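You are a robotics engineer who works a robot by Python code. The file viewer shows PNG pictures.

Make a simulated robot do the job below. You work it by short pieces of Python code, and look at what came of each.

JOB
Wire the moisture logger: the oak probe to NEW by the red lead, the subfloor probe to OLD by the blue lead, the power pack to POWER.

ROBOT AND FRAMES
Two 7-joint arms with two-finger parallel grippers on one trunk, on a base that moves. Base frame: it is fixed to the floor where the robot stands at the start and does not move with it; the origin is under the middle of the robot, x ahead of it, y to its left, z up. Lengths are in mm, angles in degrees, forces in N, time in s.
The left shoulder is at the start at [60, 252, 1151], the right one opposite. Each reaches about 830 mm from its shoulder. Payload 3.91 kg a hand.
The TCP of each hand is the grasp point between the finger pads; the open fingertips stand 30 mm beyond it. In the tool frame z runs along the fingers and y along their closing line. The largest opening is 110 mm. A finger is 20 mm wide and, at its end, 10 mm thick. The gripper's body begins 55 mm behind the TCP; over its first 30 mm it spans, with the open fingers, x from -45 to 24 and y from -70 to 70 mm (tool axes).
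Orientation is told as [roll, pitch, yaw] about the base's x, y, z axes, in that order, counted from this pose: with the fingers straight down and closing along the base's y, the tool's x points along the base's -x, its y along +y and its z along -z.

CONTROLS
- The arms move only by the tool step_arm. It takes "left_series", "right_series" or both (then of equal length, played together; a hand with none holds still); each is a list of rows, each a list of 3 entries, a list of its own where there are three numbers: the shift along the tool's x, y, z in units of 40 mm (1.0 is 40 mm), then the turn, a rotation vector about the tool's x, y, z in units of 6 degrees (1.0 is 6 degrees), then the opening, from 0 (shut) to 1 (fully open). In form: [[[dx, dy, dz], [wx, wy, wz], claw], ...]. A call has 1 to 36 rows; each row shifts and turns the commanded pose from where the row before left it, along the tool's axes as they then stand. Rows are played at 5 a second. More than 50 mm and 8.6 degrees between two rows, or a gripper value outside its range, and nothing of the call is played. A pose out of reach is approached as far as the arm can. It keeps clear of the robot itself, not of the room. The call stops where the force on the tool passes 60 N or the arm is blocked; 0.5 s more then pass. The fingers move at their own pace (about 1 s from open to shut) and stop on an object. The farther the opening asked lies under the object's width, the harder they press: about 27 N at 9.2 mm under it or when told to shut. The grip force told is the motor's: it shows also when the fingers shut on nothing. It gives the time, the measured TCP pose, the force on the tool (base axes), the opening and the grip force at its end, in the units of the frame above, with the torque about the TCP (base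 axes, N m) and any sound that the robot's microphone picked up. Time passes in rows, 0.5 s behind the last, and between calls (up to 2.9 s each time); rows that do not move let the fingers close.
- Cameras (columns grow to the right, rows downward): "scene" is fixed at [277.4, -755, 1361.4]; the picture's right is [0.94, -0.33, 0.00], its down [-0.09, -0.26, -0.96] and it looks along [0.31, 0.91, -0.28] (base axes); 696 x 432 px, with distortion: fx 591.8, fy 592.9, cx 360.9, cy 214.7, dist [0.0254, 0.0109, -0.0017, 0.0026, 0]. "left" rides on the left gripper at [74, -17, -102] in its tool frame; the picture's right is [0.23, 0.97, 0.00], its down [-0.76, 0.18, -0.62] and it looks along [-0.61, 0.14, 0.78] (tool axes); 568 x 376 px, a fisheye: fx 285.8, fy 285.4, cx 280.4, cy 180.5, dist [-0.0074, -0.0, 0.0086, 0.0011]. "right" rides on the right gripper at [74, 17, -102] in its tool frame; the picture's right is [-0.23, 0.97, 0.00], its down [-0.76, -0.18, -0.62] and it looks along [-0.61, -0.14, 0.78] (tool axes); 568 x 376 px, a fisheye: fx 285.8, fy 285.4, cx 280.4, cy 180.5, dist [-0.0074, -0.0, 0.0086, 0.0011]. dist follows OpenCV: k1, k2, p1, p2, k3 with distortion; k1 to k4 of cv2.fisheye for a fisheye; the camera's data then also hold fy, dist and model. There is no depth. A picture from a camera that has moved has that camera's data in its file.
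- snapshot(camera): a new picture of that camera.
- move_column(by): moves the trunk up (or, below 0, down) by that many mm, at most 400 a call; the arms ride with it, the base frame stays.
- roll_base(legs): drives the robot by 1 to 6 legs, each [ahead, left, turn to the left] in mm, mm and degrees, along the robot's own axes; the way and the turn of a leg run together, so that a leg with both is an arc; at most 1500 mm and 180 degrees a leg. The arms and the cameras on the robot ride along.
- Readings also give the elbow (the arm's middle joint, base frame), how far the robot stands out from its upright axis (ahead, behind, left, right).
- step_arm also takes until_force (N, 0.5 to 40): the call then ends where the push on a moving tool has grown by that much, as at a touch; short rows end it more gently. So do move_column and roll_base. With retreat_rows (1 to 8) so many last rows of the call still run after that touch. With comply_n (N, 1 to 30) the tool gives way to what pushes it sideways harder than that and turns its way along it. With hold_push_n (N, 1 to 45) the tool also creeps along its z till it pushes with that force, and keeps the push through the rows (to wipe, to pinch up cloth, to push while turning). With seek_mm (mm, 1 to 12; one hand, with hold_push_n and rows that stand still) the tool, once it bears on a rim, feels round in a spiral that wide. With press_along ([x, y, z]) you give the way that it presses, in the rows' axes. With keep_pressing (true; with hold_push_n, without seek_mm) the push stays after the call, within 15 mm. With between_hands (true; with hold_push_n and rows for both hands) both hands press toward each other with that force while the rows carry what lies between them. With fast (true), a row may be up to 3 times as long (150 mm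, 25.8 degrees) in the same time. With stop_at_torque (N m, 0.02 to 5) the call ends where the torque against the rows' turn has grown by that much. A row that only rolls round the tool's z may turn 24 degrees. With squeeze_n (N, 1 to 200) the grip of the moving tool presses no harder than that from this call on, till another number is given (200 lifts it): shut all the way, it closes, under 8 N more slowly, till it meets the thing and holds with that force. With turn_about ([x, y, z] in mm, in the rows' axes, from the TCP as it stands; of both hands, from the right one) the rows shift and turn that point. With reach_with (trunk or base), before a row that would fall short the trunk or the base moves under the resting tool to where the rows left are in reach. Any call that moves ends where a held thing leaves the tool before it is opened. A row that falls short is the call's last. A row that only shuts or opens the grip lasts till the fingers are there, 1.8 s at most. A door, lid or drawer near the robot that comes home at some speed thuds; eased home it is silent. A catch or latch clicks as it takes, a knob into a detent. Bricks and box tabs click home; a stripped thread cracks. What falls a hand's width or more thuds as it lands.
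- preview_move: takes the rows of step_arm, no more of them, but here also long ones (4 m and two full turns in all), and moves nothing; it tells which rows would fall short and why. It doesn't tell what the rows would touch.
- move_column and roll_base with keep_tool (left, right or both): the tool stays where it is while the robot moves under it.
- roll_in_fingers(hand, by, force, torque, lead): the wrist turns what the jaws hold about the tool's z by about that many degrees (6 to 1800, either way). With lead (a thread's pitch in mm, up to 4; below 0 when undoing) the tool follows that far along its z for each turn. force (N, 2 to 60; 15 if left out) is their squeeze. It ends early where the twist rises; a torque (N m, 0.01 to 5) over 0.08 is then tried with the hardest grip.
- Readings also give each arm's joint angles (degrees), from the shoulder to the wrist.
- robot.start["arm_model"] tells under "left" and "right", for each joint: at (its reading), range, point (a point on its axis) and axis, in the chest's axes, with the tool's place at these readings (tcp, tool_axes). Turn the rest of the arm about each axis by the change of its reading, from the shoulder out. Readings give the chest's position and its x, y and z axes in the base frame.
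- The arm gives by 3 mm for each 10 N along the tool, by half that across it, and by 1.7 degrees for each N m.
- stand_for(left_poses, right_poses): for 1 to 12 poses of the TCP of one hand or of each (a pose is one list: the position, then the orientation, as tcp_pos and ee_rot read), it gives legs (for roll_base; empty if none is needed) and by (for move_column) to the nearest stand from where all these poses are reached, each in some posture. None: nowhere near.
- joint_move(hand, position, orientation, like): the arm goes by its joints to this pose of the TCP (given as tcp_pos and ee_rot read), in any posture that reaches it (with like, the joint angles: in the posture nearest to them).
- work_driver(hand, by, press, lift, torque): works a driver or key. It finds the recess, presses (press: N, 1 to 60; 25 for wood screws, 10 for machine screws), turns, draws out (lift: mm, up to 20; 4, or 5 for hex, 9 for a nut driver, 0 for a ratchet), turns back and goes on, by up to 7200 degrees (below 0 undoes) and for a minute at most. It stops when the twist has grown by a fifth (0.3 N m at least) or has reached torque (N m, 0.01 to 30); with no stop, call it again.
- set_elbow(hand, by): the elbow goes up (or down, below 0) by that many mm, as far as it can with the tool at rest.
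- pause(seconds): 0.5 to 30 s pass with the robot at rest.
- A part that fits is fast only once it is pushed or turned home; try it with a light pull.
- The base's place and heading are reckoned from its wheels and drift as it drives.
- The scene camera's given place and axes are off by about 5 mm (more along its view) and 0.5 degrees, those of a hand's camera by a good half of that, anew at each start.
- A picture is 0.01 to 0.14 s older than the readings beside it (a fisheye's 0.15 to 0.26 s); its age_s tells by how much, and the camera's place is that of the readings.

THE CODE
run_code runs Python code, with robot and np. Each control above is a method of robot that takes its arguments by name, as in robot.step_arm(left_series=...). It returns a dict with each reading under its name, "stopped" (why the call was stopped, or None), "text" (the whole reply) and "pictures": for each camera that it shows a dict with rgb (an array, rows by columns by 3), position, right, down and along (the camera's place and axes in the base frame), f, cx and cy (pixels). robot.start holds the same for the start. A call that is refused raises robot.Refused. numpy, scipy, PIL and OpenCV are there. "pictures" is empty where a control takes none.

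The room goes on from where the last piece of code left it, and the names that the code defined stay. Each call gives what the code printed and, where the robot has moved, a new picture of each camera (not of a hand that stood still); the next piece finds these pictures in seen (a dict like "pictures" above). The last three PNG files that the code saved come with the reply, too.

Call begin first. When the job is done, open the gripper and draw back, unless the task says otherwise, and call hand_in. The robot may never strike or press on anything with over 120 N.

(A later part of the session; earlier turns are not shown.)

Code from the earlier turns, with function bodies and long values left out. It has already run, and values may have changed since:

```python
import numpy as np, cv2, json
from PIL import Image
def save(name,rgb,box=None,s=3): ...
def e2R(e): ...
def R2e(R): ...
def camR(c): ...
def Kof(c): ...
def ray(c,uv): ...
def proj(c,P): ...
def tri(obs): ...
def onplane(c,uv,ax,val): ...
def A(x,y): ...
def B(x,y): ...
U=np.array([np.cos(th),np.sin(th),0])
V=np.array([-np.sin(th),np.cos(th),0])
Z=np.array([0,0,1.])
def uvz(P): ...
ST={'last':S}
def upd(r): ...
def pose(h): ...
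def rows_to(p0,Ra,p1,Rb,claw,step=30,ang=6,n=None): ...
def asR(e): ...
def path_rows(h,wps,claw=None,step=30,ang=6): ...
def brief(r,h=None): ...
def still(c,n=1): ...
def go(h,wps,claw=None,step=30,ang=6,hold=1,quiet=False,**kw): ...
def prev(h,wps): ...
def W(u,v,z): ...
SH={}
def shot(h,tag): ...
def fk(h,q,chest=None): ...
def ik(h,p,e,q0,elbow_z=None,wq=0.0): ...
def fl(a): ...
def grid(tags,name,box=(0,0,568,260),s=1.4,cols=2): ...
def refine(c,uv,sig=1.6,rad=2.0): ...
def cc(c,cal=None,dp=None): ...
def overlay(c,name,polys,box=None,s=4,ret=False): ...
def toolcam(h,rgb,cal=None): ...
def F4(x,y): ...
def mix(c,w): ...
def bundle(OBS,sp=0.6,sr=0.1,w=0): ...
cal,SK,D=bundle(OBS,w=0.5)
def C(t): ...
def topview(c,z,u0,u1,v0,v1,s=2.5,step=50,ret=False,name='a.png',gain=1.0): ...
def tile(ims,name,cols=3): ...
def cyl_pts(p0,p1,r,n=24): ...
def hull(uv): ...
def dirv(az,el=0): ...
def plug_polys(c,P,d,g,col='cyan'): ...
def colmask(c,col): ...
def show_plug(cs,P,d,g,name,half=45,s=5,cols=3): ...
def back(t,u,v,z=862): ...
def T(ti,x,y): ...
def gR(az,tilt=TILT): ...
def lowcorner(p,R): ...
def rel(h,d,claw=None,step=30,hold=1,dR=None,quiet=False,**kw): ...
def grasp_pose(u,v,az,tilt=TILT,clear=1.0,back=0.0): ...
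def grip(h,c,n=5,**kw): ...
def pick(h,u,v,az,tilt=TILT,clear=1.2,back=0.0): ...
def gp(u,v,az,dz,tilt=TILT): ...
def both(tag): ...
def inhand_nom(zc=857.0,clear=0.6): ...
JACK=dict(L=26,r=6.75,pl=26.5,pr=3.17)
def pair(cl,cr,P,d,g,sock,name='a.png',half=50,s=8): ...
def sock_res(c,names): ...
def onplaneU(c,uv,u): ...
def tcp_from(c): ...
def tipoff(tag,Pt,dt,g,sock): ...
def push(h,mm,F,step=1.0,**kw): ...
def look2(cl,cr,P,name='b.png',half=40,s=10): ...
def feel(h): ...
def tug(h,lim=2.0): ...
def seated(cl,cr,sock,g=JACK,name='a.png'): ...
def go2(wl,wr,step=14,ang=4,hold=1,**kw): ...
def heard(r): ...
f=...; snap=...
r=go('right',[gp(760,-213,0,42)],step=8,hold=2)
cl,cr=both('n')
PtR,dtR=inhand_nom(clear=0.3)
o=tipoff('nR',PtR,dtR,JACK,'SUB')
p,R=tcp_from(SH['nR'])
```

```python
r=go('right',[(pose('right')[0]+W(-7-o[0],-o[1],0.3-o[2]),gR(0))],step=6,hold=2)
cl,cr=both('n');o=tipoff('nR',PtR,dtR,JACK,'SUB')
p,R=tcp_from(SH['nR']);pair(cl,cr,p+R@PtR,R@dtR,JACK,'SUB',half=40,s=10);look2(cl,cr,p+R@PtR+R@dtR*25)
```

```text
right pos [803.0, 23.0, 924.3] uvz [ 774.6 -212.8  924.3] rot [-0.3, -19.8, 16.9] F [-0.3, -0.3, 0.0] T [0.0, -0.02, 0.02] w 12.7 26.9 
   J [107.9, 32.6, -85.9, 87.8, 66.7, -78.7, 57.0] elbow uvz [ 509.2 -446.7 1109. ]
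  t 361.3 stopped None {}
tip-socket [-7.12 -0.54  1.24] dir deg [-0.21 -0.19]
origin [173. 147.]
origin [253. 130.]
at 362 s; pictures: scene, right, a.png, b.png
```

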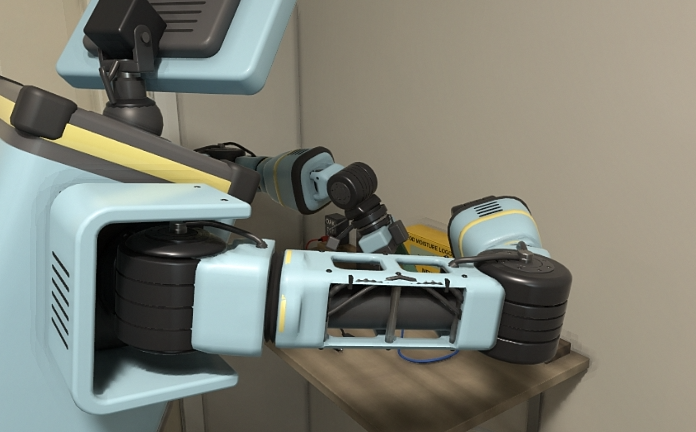

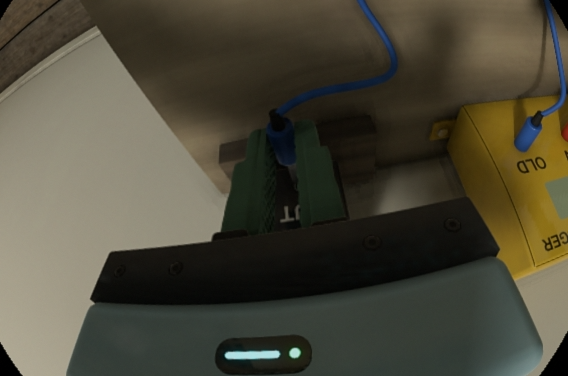

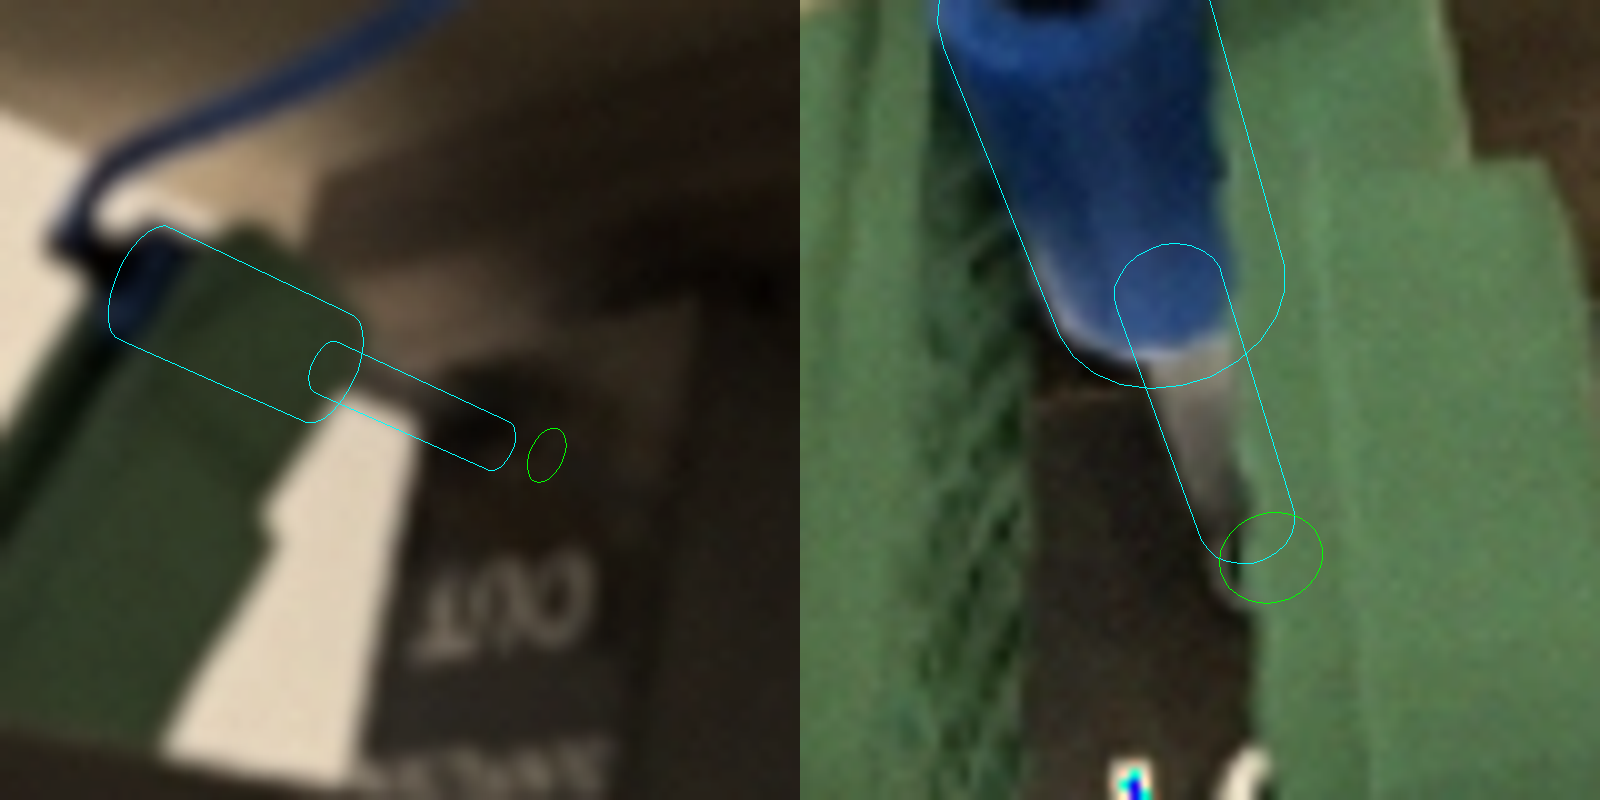

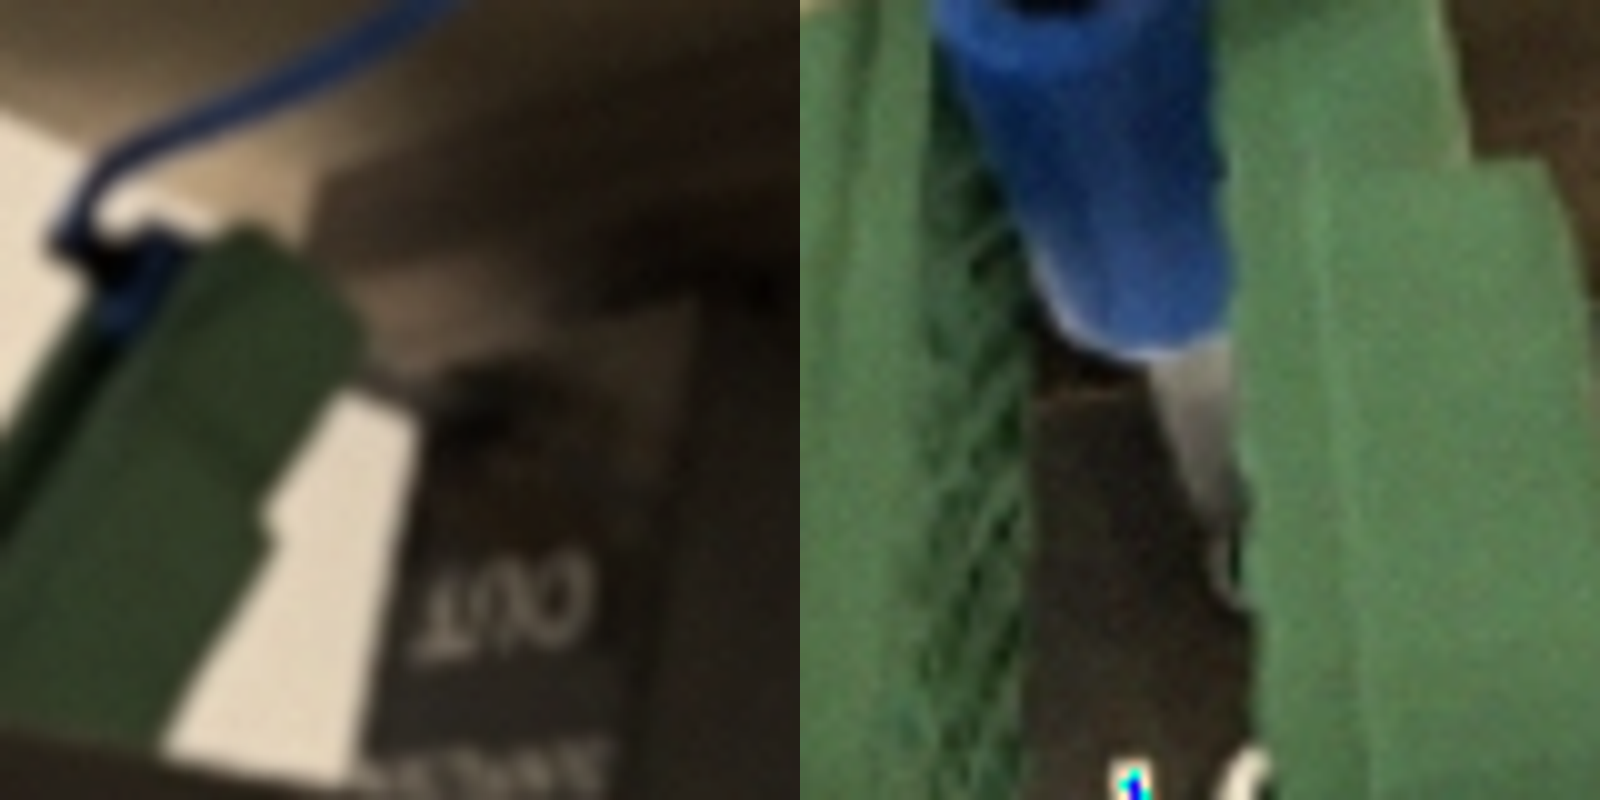

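```python
r=rel('right',(0,0.6,-0.9),step=2,quiet=True)
r=push('right',14,5);f=feel('right')
if not r['stopped'] and abs(f[1])<4 and abs(f[2])<4:
    r=push('right',12,8);f=feel('right')
cl,cr=both('n');look2(cl,cr,SK['SUB']-10*U)
```

```text
u,v,z [ 779.9 -211.9  924.6] F uvz [-0.2 -0.7  1.1] T [0.01, 0.01, -0.01] w 12.7 | stopped in row 7 (right hand): the force on the tool changed by as muc []
  feel [ 779.8 -212.   924.4] F [-0.7  0.2  1.3] []
at 367 s; pictures: scene, right, b.png
```

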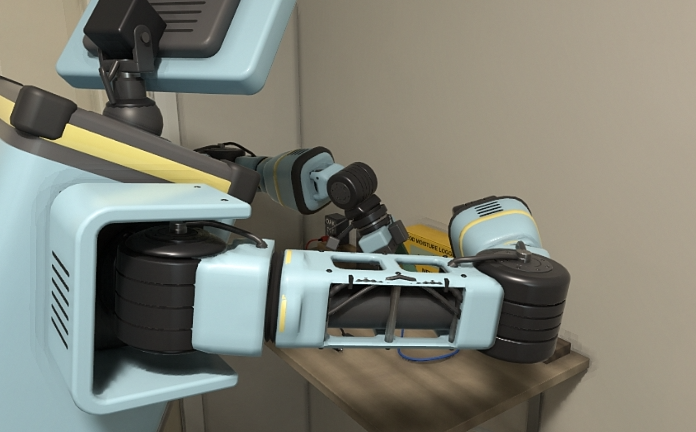

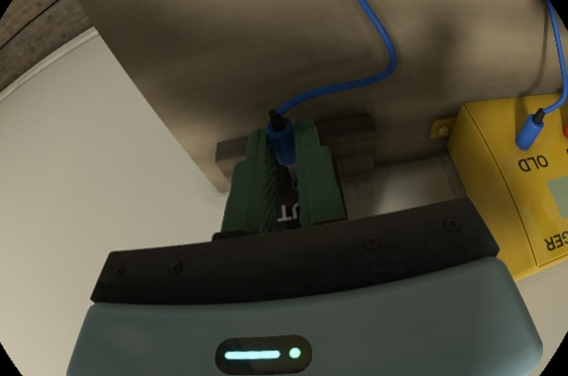

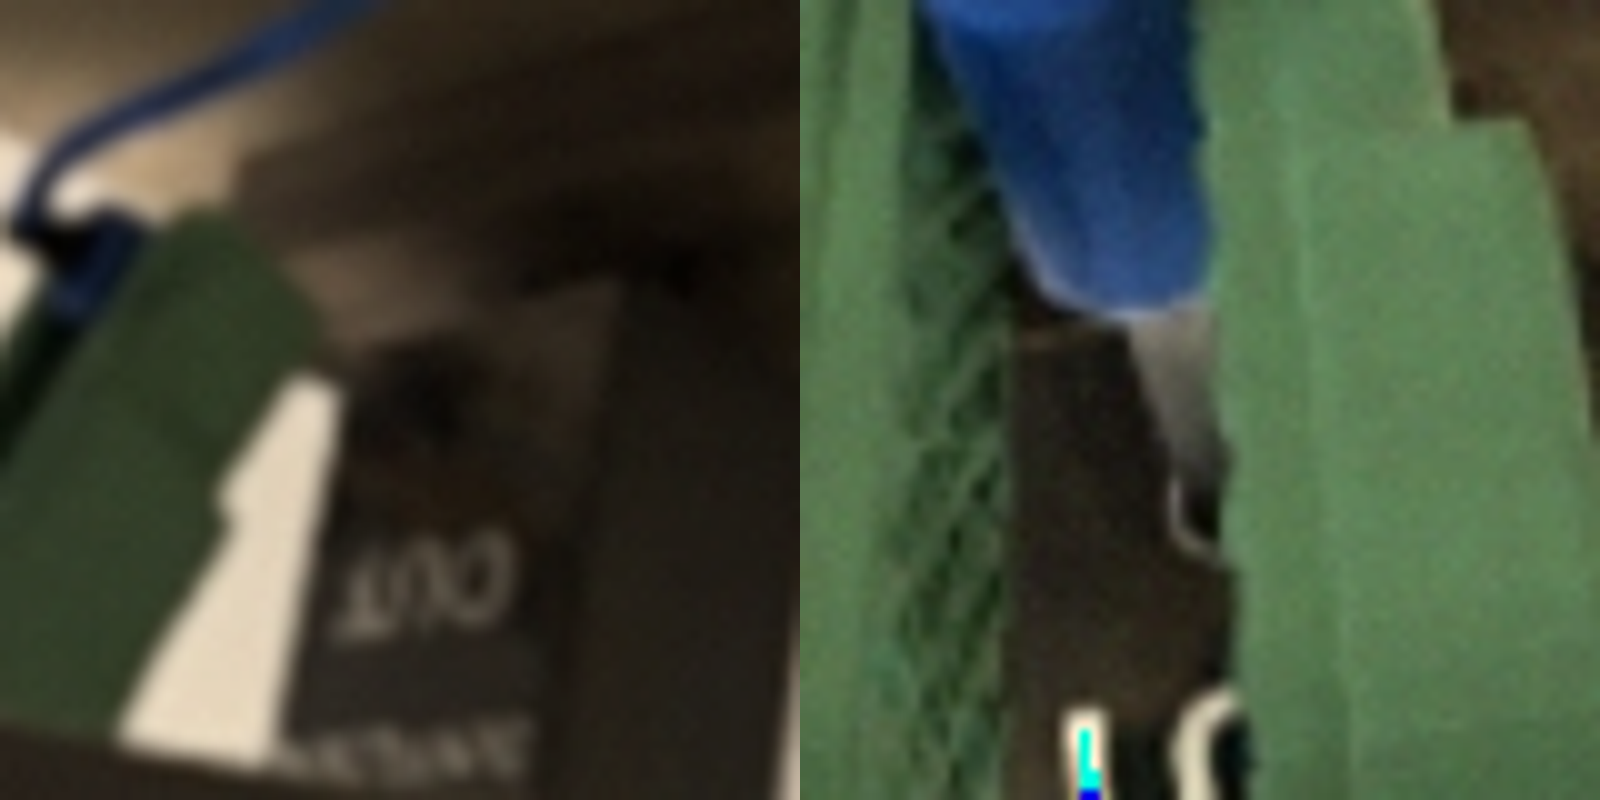

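```python
r=rel('right',(-0.8,-0.2,0.8),step=2,quiet=True);f=feel('right')
r=push('right',9,5,step=0.7);f=feel('right')
```

```text
feel [ 778.2 -211.8  925.4] F [ 0.  -0.5  0.2] []
u,v,z [ 780.4 -211.1  925.3] F uvz [-0.6 -0.5  0.8] T [-0.01, 0.01, -0.03] w 12.7 | stopped in row 6 (right hand): the force on the tool changed by as muc []
  feel [ 780.1 -211.   924.9] F [-0.3 -0.2  1. ] []
at 371 s; pictures: scene
```

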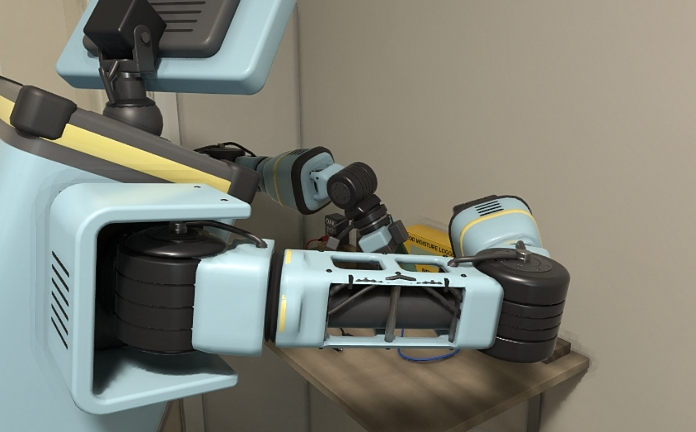

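```python
shot('right','t0')
r=rel('right',(-8,0,0),step=3,hold=2,quiet=True);r=upd(robot.pause(seconds=1));shot('right','t1')
r=rel('right',(0,6,0),step=3,hold=2,quiet=True);r=upd(robot.pause(seconds=1));shot('right','t2')
def avg(h,tag,n=4):
    c=shot(h,tag);a=c['rgb'].astype(float)
    for i in range(n-1): a=a+robot.snapshot(camera=h)['pictures'][h]['rgb']
    c['rgb']=a/n;return c
avg('right','t2')
ims=[]
for t in ('t0','t1','t2'):
    c=C(t);p,R=tcp_from(SH[t]);c['rgb']=np.clip(c['rgb']*3.0,0,255);tt=np.linspace(0,2*np.pi,30);ring=SK['SUB']+4.2*(np.outer(np.cos(tt),V)+np.outer(np.sin(tt),Z))
    o=tipoff(t,PtR,dtR,JACK,'SUB')
    ims.append(overlay(c,None,plug_polys(c,p+R@PtR,R@dtR,JACK)[1:]+[(proj(c,ring),'lime')],(272,155,316,205),12,ret=True))
tile(ims,'a.png',3);sock_res(C('t2'),['SUB'])
```

```text
tip-socket [-1.97  1.17  1.39] dir deg [-0.16 -0.08]
tip-socket [-9.39 -0.72  1.7 ] dir deg [-0.23 -0.25]
tip-socket [-9.02  5.83  0.52] dir deg [-0.21 -0.24]
  SUB px res [ 2.5 -1.5] on panel [-0.    1.81 -0.82]
at 375 s; pictures: scene, right, a.png
```

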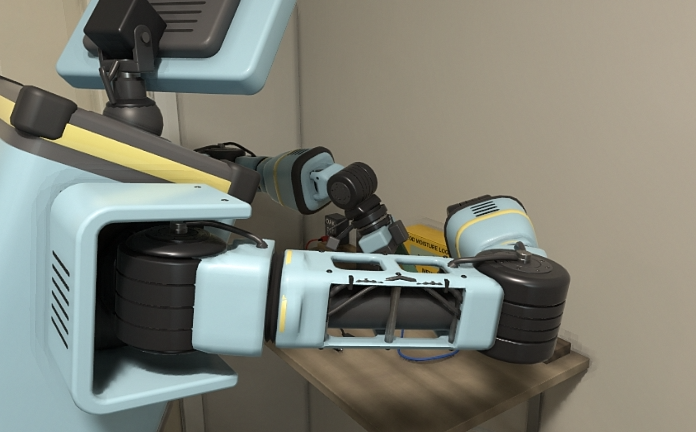

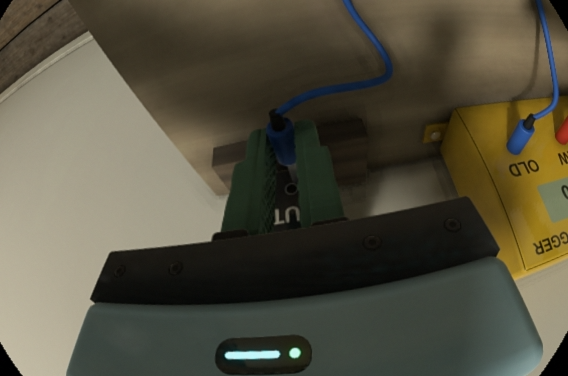

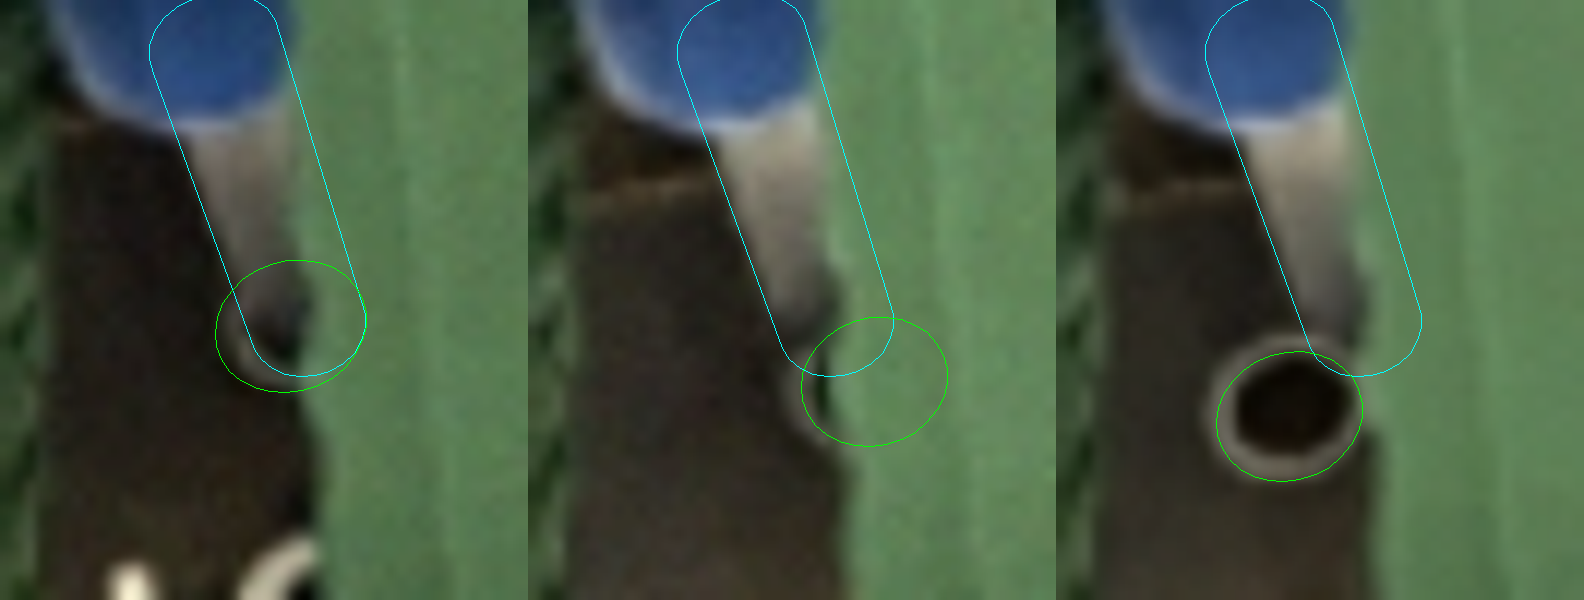

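```python
r=rel('right',(0,-5.8,1.2),step=3,hold=1,quiet=True);f=feel('right')
u0=uvz(pose('right')[0])[0]
r=rel('right',(779.0-u0,0,0),step=1.5,hold=0,quiet=True,until_force=6);f=feel('right')
for i in range(5):
    r=rel('right',(0.8,0,0),step=1,hold=0,quiet=True);f=feel('right');print(ST['last']['right_torque'])
    if f[0]<-5: break
avg('right','t3');avg('left','t3l',8)
c=C('t3');c['rgb']=np.clip(c['rgb']*3,0,255);overlay(c,'a.png',[],(272,155,316,205),14)
c=C('t3l');c['rgb']=np.clip((c['rgb']-10)*5,0,255);overlay(c,'b.png',[],(185,160,255,220),12)
```

```text
feel [ 771.8 -212.1  925.5] F [ 0.1  0.2 -0.2] []
  feel [ 779.5 -212.9  926.2] F [-0.4  0.8  0.3] []
  feel [ 779.8 -212.9  925.3] F [-0.   0.3  0.6] []
[0.02, 0.03, 0.03]
  feel [ 781.  -211.6  925.4] F [-0.9  0.4  1. ] []
[0.01, 0.01, 0.01]
  feel [ 780.9 -211.7  925.4] F [0.1 1.1 0.8] []
[0.03, -0.02, 0.04]
  feel [ 781.3 -211.8  925.3] F [-1.5  1.1  1.4] []
[0.07, -0.07, 0.05]
  feel [ 781.7 -212.   926. ] F [-2.1  1.3  3.1] []
[0.08, -0.08, 0.09]
at 386 s; pictures: scene, right, a.png, b.png
```

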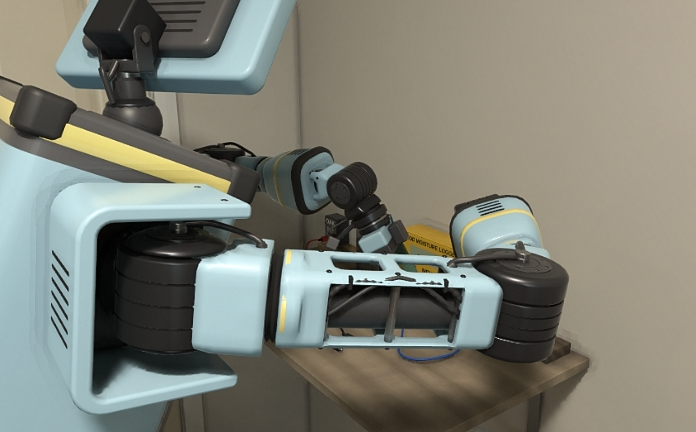

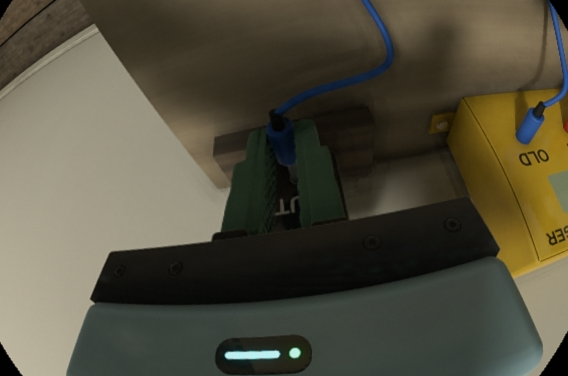

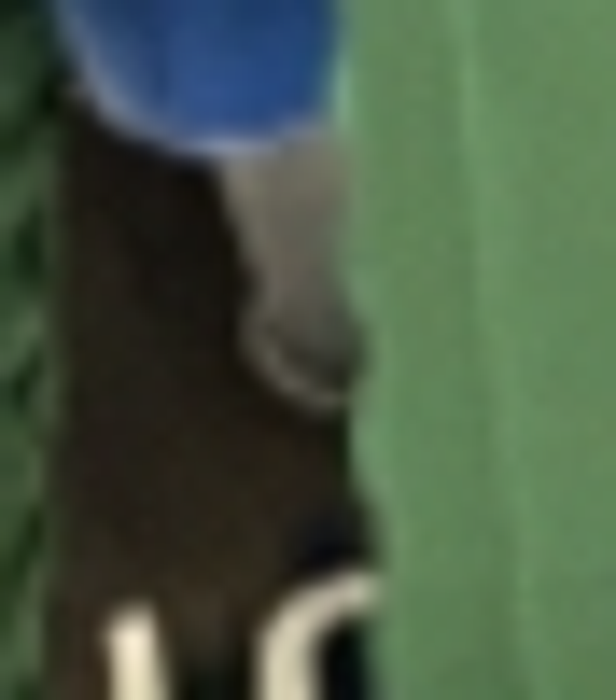

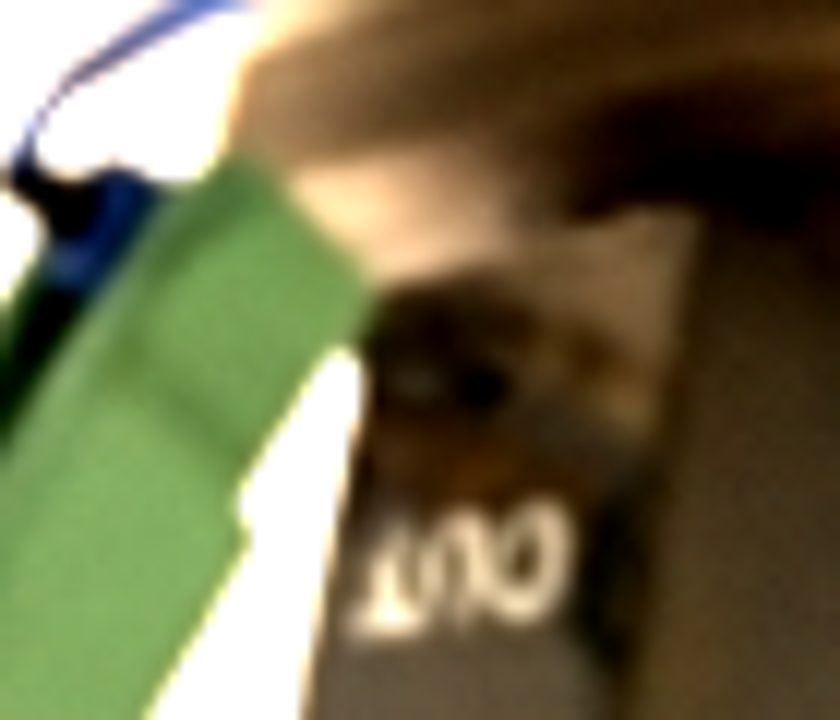

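```python
r=rel('right',(0,0.4,1.0),step=2,hold=0,quiet=True);f=feel('right')
r=push('right',6,6,step=0.7);f=feel('right')
if not r['stopped']:
    r=rel('right',(0,float(np.clip(f[1]*0.15,-.6,.6)),float(np.clip(f[2]*0.25,-.8,.8))),step=2,hold=0,quiet=True)
    r=push('right',10,8);f=feel('right')
```

```text
feel [ 782.7 -212.4  925.9] F [-0.4  0.4  0.8] []
u,v,z [ 788.  -210.3  926.5] F uvz [-0.7  0.6  0.1] T [-0.02, 0.03, 0.0] w 12.7 |  []
  feel [ 788.1 -210.3  926.5] F [-1.8 -1.4  0.2] []
u,v,z [ 795.9 -211.7  925.7] F uvz [-8.1 -1.5 -0.2] T [-0.07, 0.15, -0.03] w 12.7 |  []
  feel [ 795.9 -211.6  925.8] F [-8.7 -1.   0.9] []
at 394 s; pictures: scene, right
```

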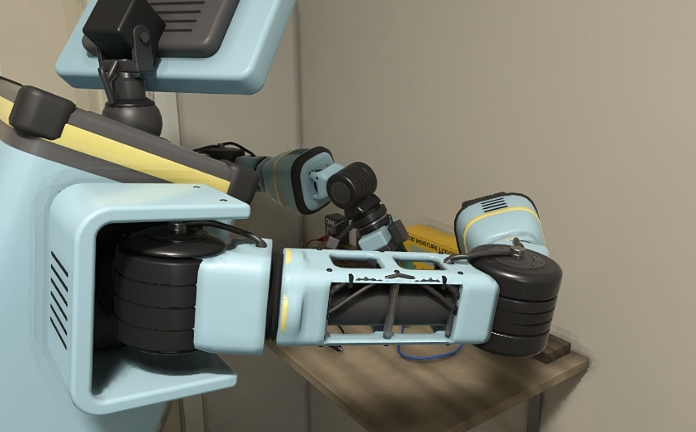

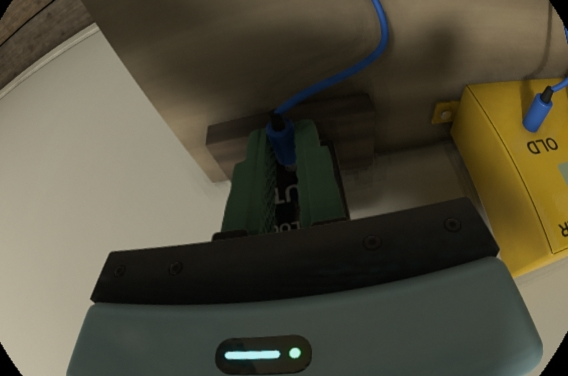

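```python
r=push('right',10,9);f=feel('right');snap=bool(heard(r))
for i in range(4):
    if snap or f[0]<-17: break
    r=push('right',2,8,step=0.7);snap=bool(heard(r));f=feel('right')
print(snap)
```

```text
u,v,z [ 805.8 -212.3  926.7] F uvz [-10.9  -1.4   0. ] T [-0.08, 0.14, -0.04] w 12.7 |  []
  feel [ 806.1 -212.2  926.7] F [-11.1  -1.6   0.8] []
u,v,z [ 807.9 -211.6  925.6] F uvz [-12.2   0.3  -1.1] T [-0.12, 0.21, 0.01] w 12.7 |  ['heard: snap']
  feel [ 808.  -211.6  925.6] F [-11.8  -1.   -0.5] []
True
at 400 s; pictures: scene, right
```

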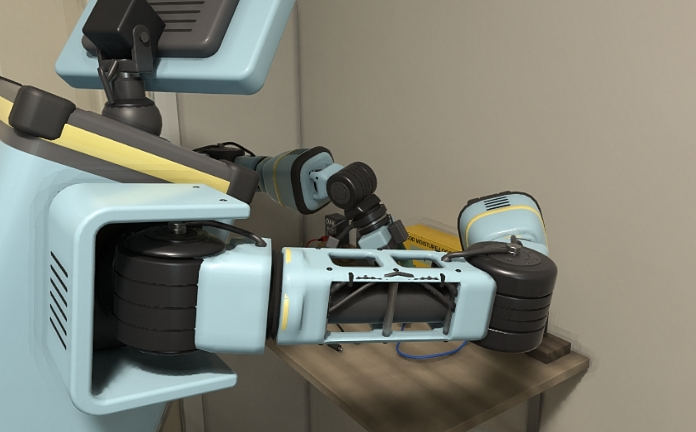

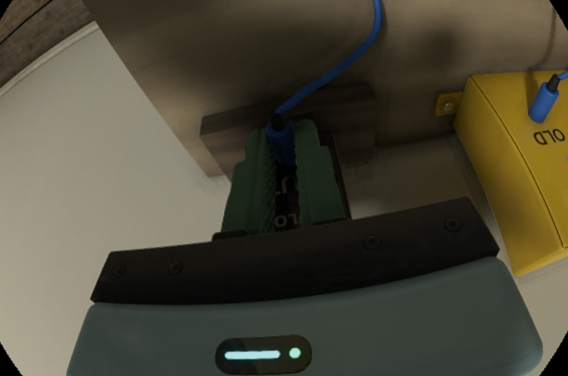

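```python
r=push('right',1.0,8,step=0.5);tug('right')
r=grip('right',0.24,4)
r=rel('right',(-4,0,18),step=6,quiet=True)
r=rel('right',(-30,0,25),step=12,quiet=True);cl,cr=both('n');seated(cl,cr,'SUB')
r=go('right',[(W(740,-240,1020),gR(0,20)),(W(660,-300,1030),gR(20,20))],claw=1.0,quiet=True)
r=go('left',[(W(680,0,1010),gR(-30,15)),(W(585,50,1020),gR(0,0))],hold=2);shot('left','s')
topview(C('s'),853,480,880,-250,320,s=2.4,name='b.png',gain=1.3)
```

```text
u,v,z [ 806.9 -211.9  925.3] F uvz [-12.5  -0.7  -0.9] T [-0.1, 0.23, -0.02] w 12.7 |  []
  feel [ 807.1 -211.8  925.3] F [-12.1  -1.7  -0.9] []
  feel [ 807.1 -211.8  925.2] F [-9.4 -2.  -1. ] []
  feel [ 807.1 -211.8  925.1] F [-7.5 -1.7 -1.2] []
  feel [ 807.  -211.8  925. ] F [-4.6 -1.2 -1. ] []
  feel [ 807.  -211.8  925. ] F [-3.1 -0.8 -0.7] []
  feel [ 806.9 -211.9  924.8] F [-0.2  0.2 -0.7] []
  feel [ 806.9 -211.9  924.8] F [-0.5 -0.6 -0.2] []
  feel [ 806.9 -212.   924.8] F [ 5.1  0.9 -2.7] []
  feel [ 806.9 -212.1  924.9] F [-0.2  0.4 -2.7] []
right pos [833.1, 32.8, 926.7] uvz [ 806.3 -212.2  926.7] rot [-0.1, -19.7, 17.0] F [-0.4, 0.6, 0.5] T [-0.01, 0.0, 0.01] w 26.6 0.0 
   J [107.5, 28.5, -84.0, 78.3, 67.2, -78.0, 51.0] elbow uvz [ 520.3 -426.2 1108.4]
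  t 414.0 stopped None {}
left pos [543.0, 217.0, 1019.3] uvz [ 582.7   48.8 1019.3] rot [0.2, -0.2, 17.2] F [0.2, 0.0, -0.1] T [0.01, 0.02, 0.04] w 109.9 0.1 
   J [120.2, 29.3, -84.2, 112.2, 96.4, -96.1, 83.4] elbow uvz [ 516.5  349.2 1174.9]
  t 422.2 stopped None {}
at 422 s; pictures: scene, right, left, a.png, b.png
```

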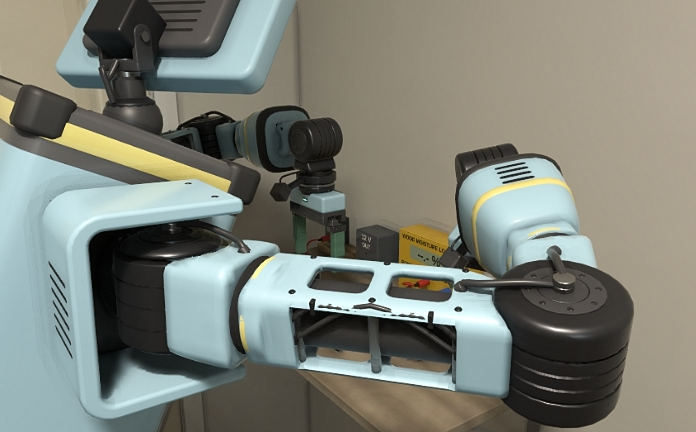

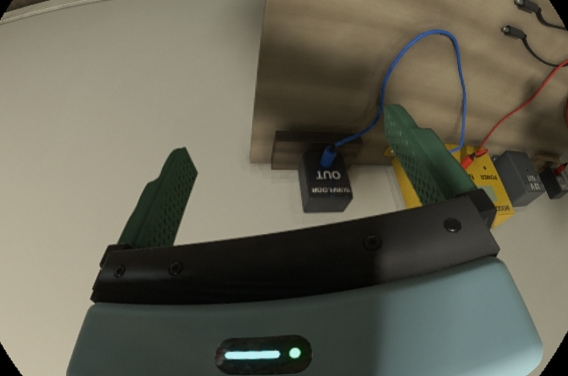

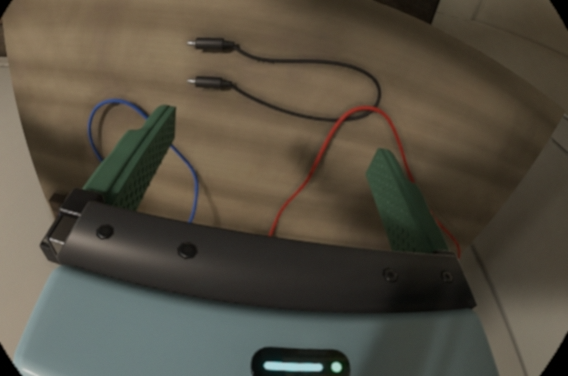

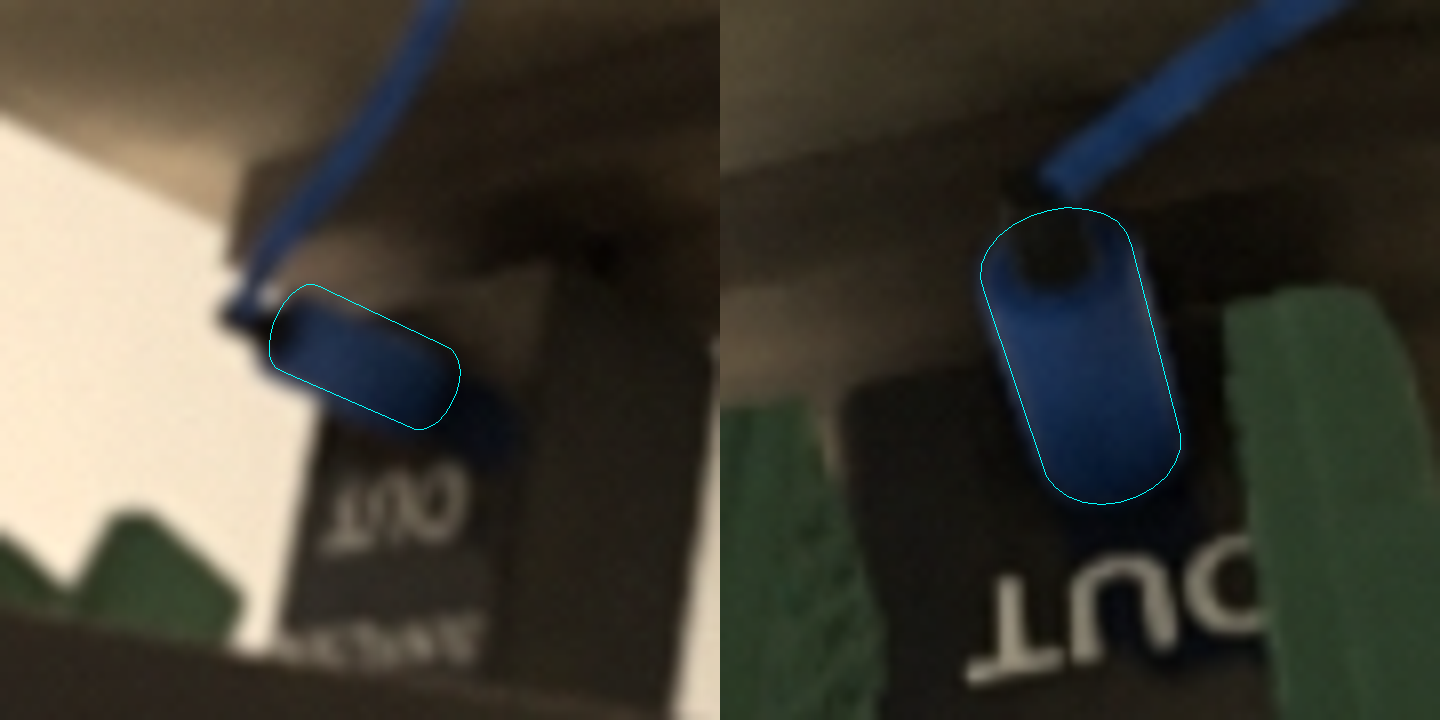

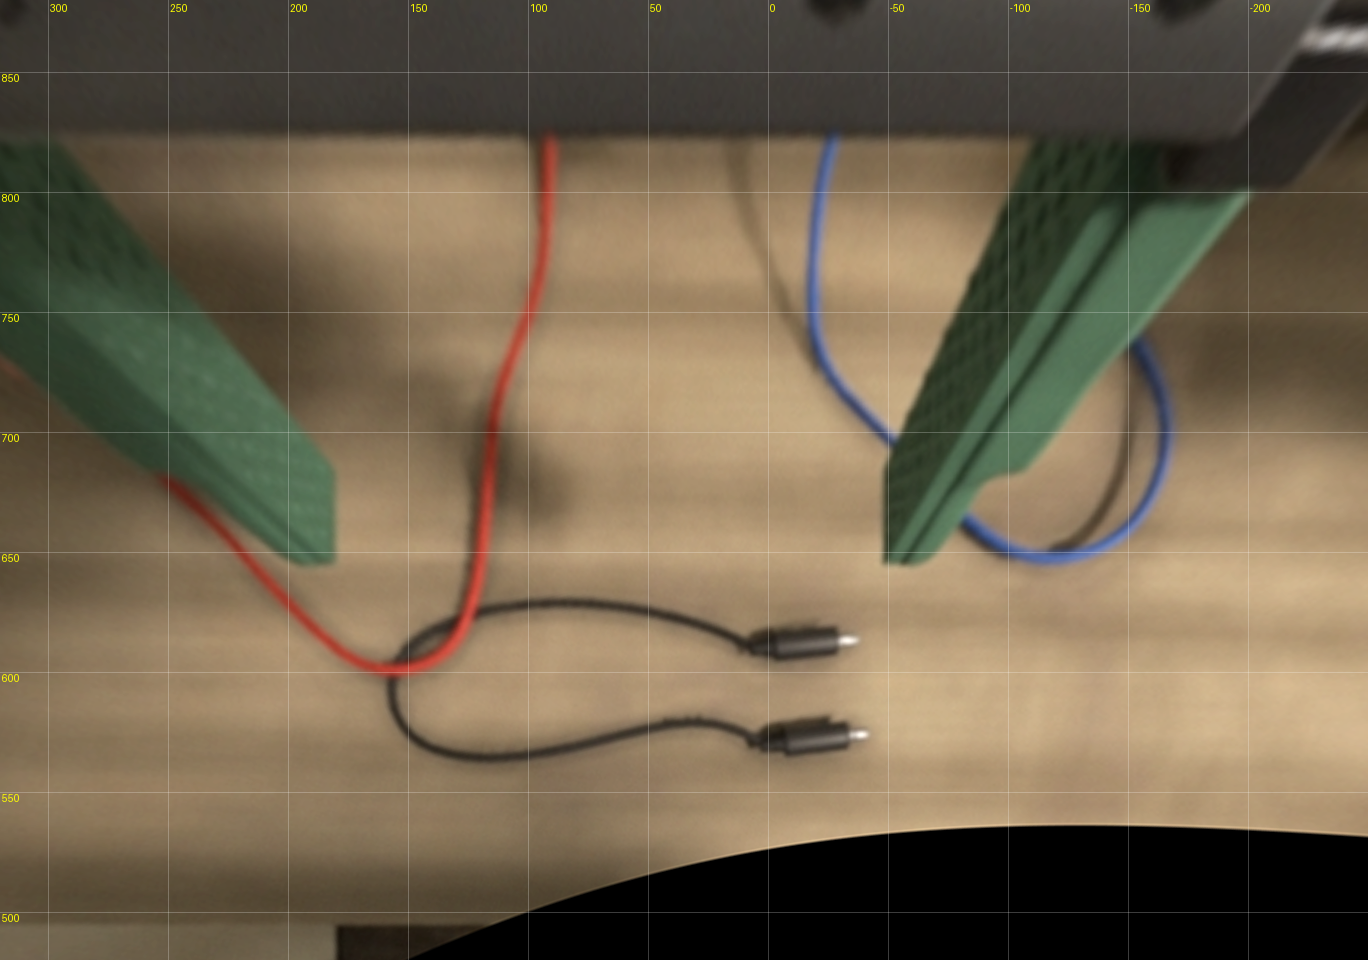

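```python
r=go('left',[(W(600,10,970),gR(-50,15)),gp(612,-16,-86,35)],claw=0.25,hold=2);avg('left','g')
topview(C('g'),855.7,550,660,-70,50,s=7,step=10,gain=1.4,name='a.png')
DC=dict(L=25,r=5.75,pl=9.5,pr=2.75)
show_plug([C('g'),C('s')],W(612,-16,855.7),dirv(-86),DC,'b.png',half=40,s=9,cols=2)
```

```text
left pos [587.3, 174.1, 918.1] uvz [612.5  -5.2 918.1] rot [-0.2, -20.2, -69.1] F [-0.4, 0.1, 0.9] T [0.0, 0.01, -0.02] w 27.8 0.0 
   J [106.1, 30.3, -87.1, 108.2, 84.7, -70.8, -9.2] elbow uvz [ 513.1  352.1 1096.7]
  t 425.8 stopped None {}
at 426 s; pictures: scene, left, a.png, b.png
```

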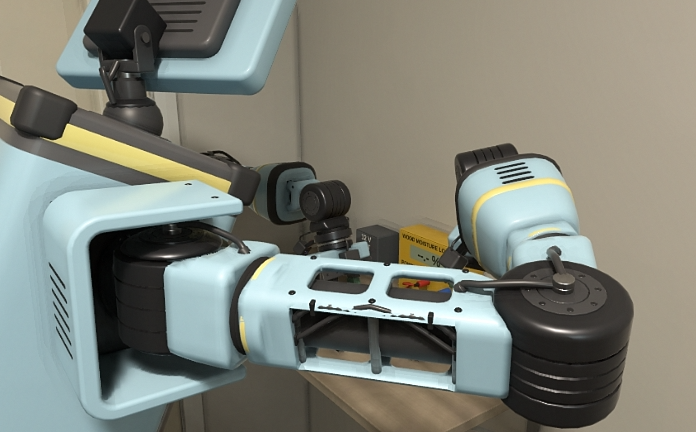

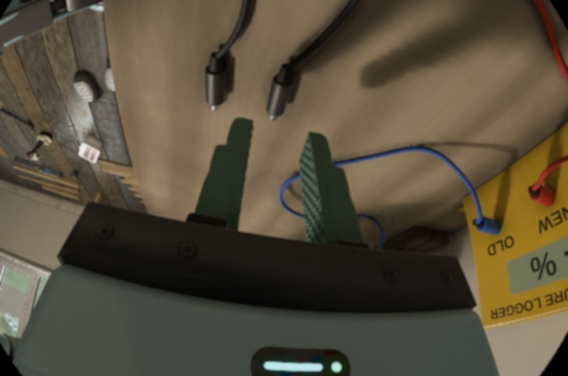

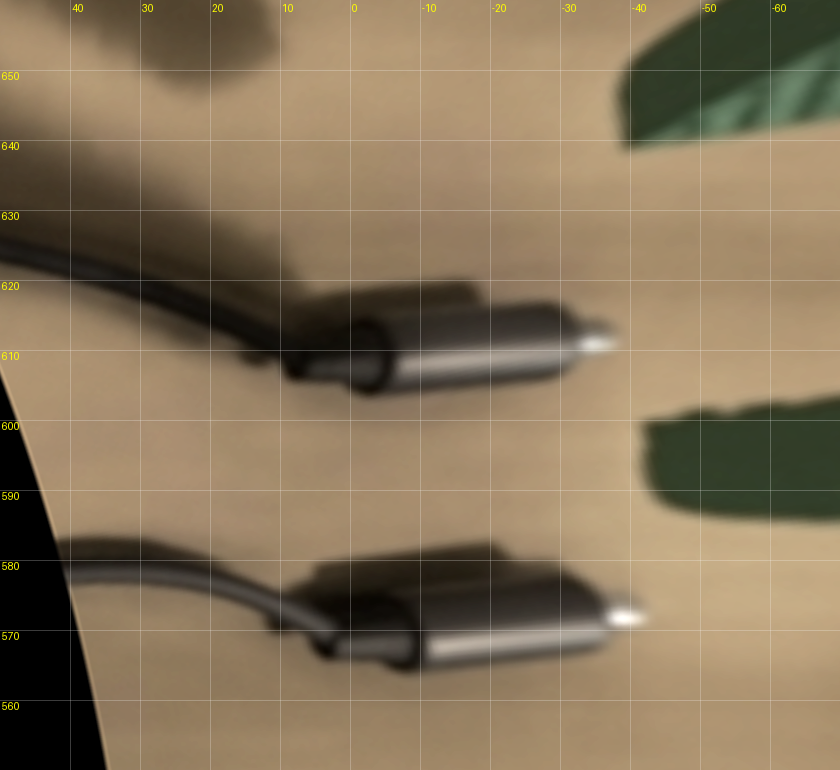

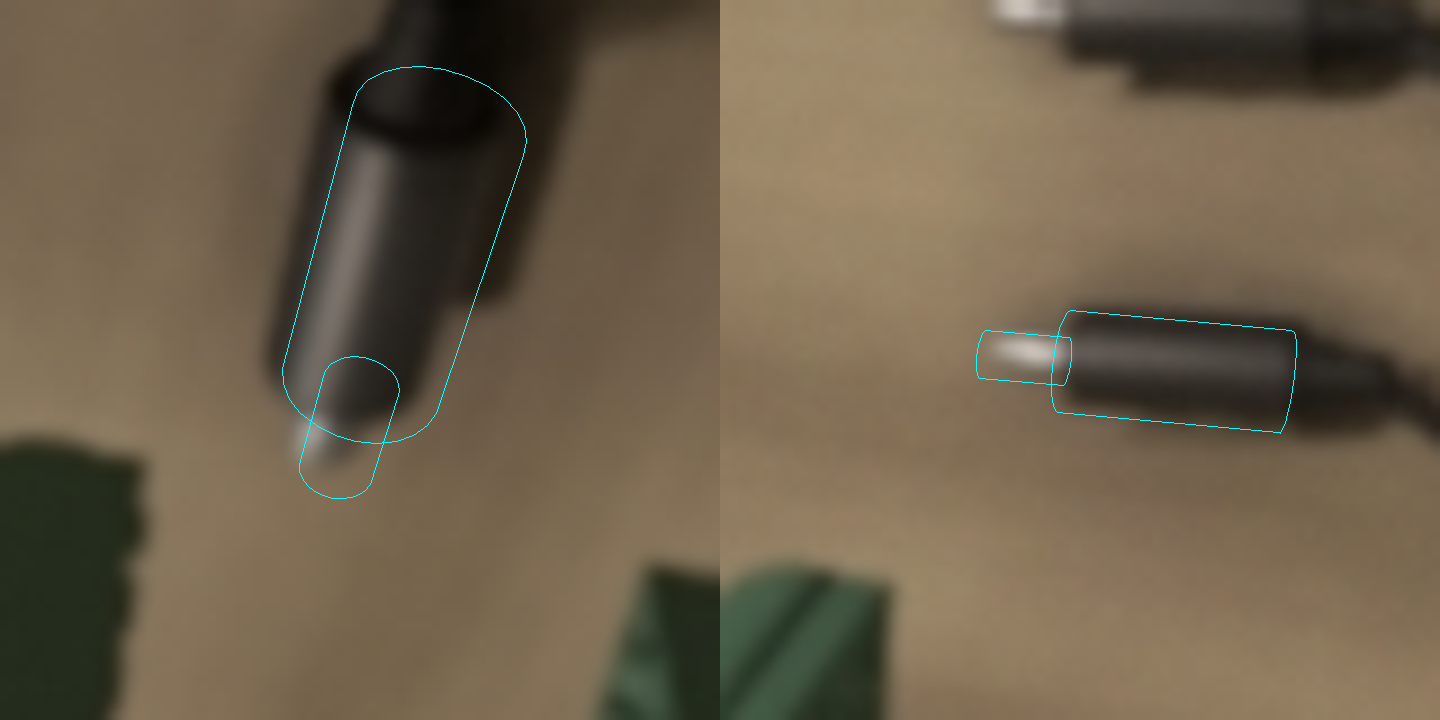

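```python
DC=dict(L=25,r=5.5,pl=9.0,pr=2.75)
r=go('left',[gp(610.6,-15,-85.5,22)],quiet=True)
r=pick('left',610.6,-14.6,-85.5,clear=0.8);avg('left','k1')
if r['left_width']>8:
    r=go('left',[gp(608,-22,-85.5,10),gp(595,-125,-85.5,14)],step=10,hold=2);avg('left','k1b')
    r=go('right',[(W(600,-310,1040),gR(60,25))],quiet=True);shot('right','w')
    overlay(SH['w'],'a.png',[],(200,0,520,220),4)
    ims=[overlay(SH[t],None,[],(220,80,350,210),5,ret=True) for t in ('k1','k1b')];tile([Image.fromarray(np.clip(np.array(i)*1.6,0,255).astype(np.uint8)) for i in ims],'b.png',2)
```

```text
left pos [583.6, 174.8, 882.6] uvz [609.2  -3.5 882.6] rot [0.3, -19.8, -68.7] F [-0.8, 0.5, 0.2] T [0.0, -0.01, 0.02] w 27.8 0.0 
   J [103.5, 30.4, -90.3, 108.1, 80.5, -67.5, -8.4] elbow uvz [ 509.2  355.8 1081.7]
  t 428.2 stopped None {}
low corner 850.9865846497438
left pos [583.7, 174.9, 882.6] uvz [609.3  -3.4 882.6] rot [-0.1, -20.2, -68.6] F [0.2, -0.4, 0.4] T [-0.02, 0.02, -0.02] w 10.4 26.8 
   J [103.3, 30.6, -90.1, 107.9, 80.9, -67.2, -8.8] elbow uvz [ 505.9  356.1 1079.3]
  t 429.8 stopped None {}
left pos [602.1, 63.0, 895.8] uvz [ 594.2 -115.8  895.8] rot [-0.3, -19.5, -68.4] F [-0.3, -0.8, -0.7] T [-0.01, -0.03, 0.01] w 10.4 27.1 
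   J [104.4, 12.2, -89.8, 98.4, 78.8, -69.9, 0.6] elbow uvz [ 539.6  250.6 1083.5]
  t 432.9 stopped None {}
at 435 s; pictures: scene, right, left, a.png, b.png
```

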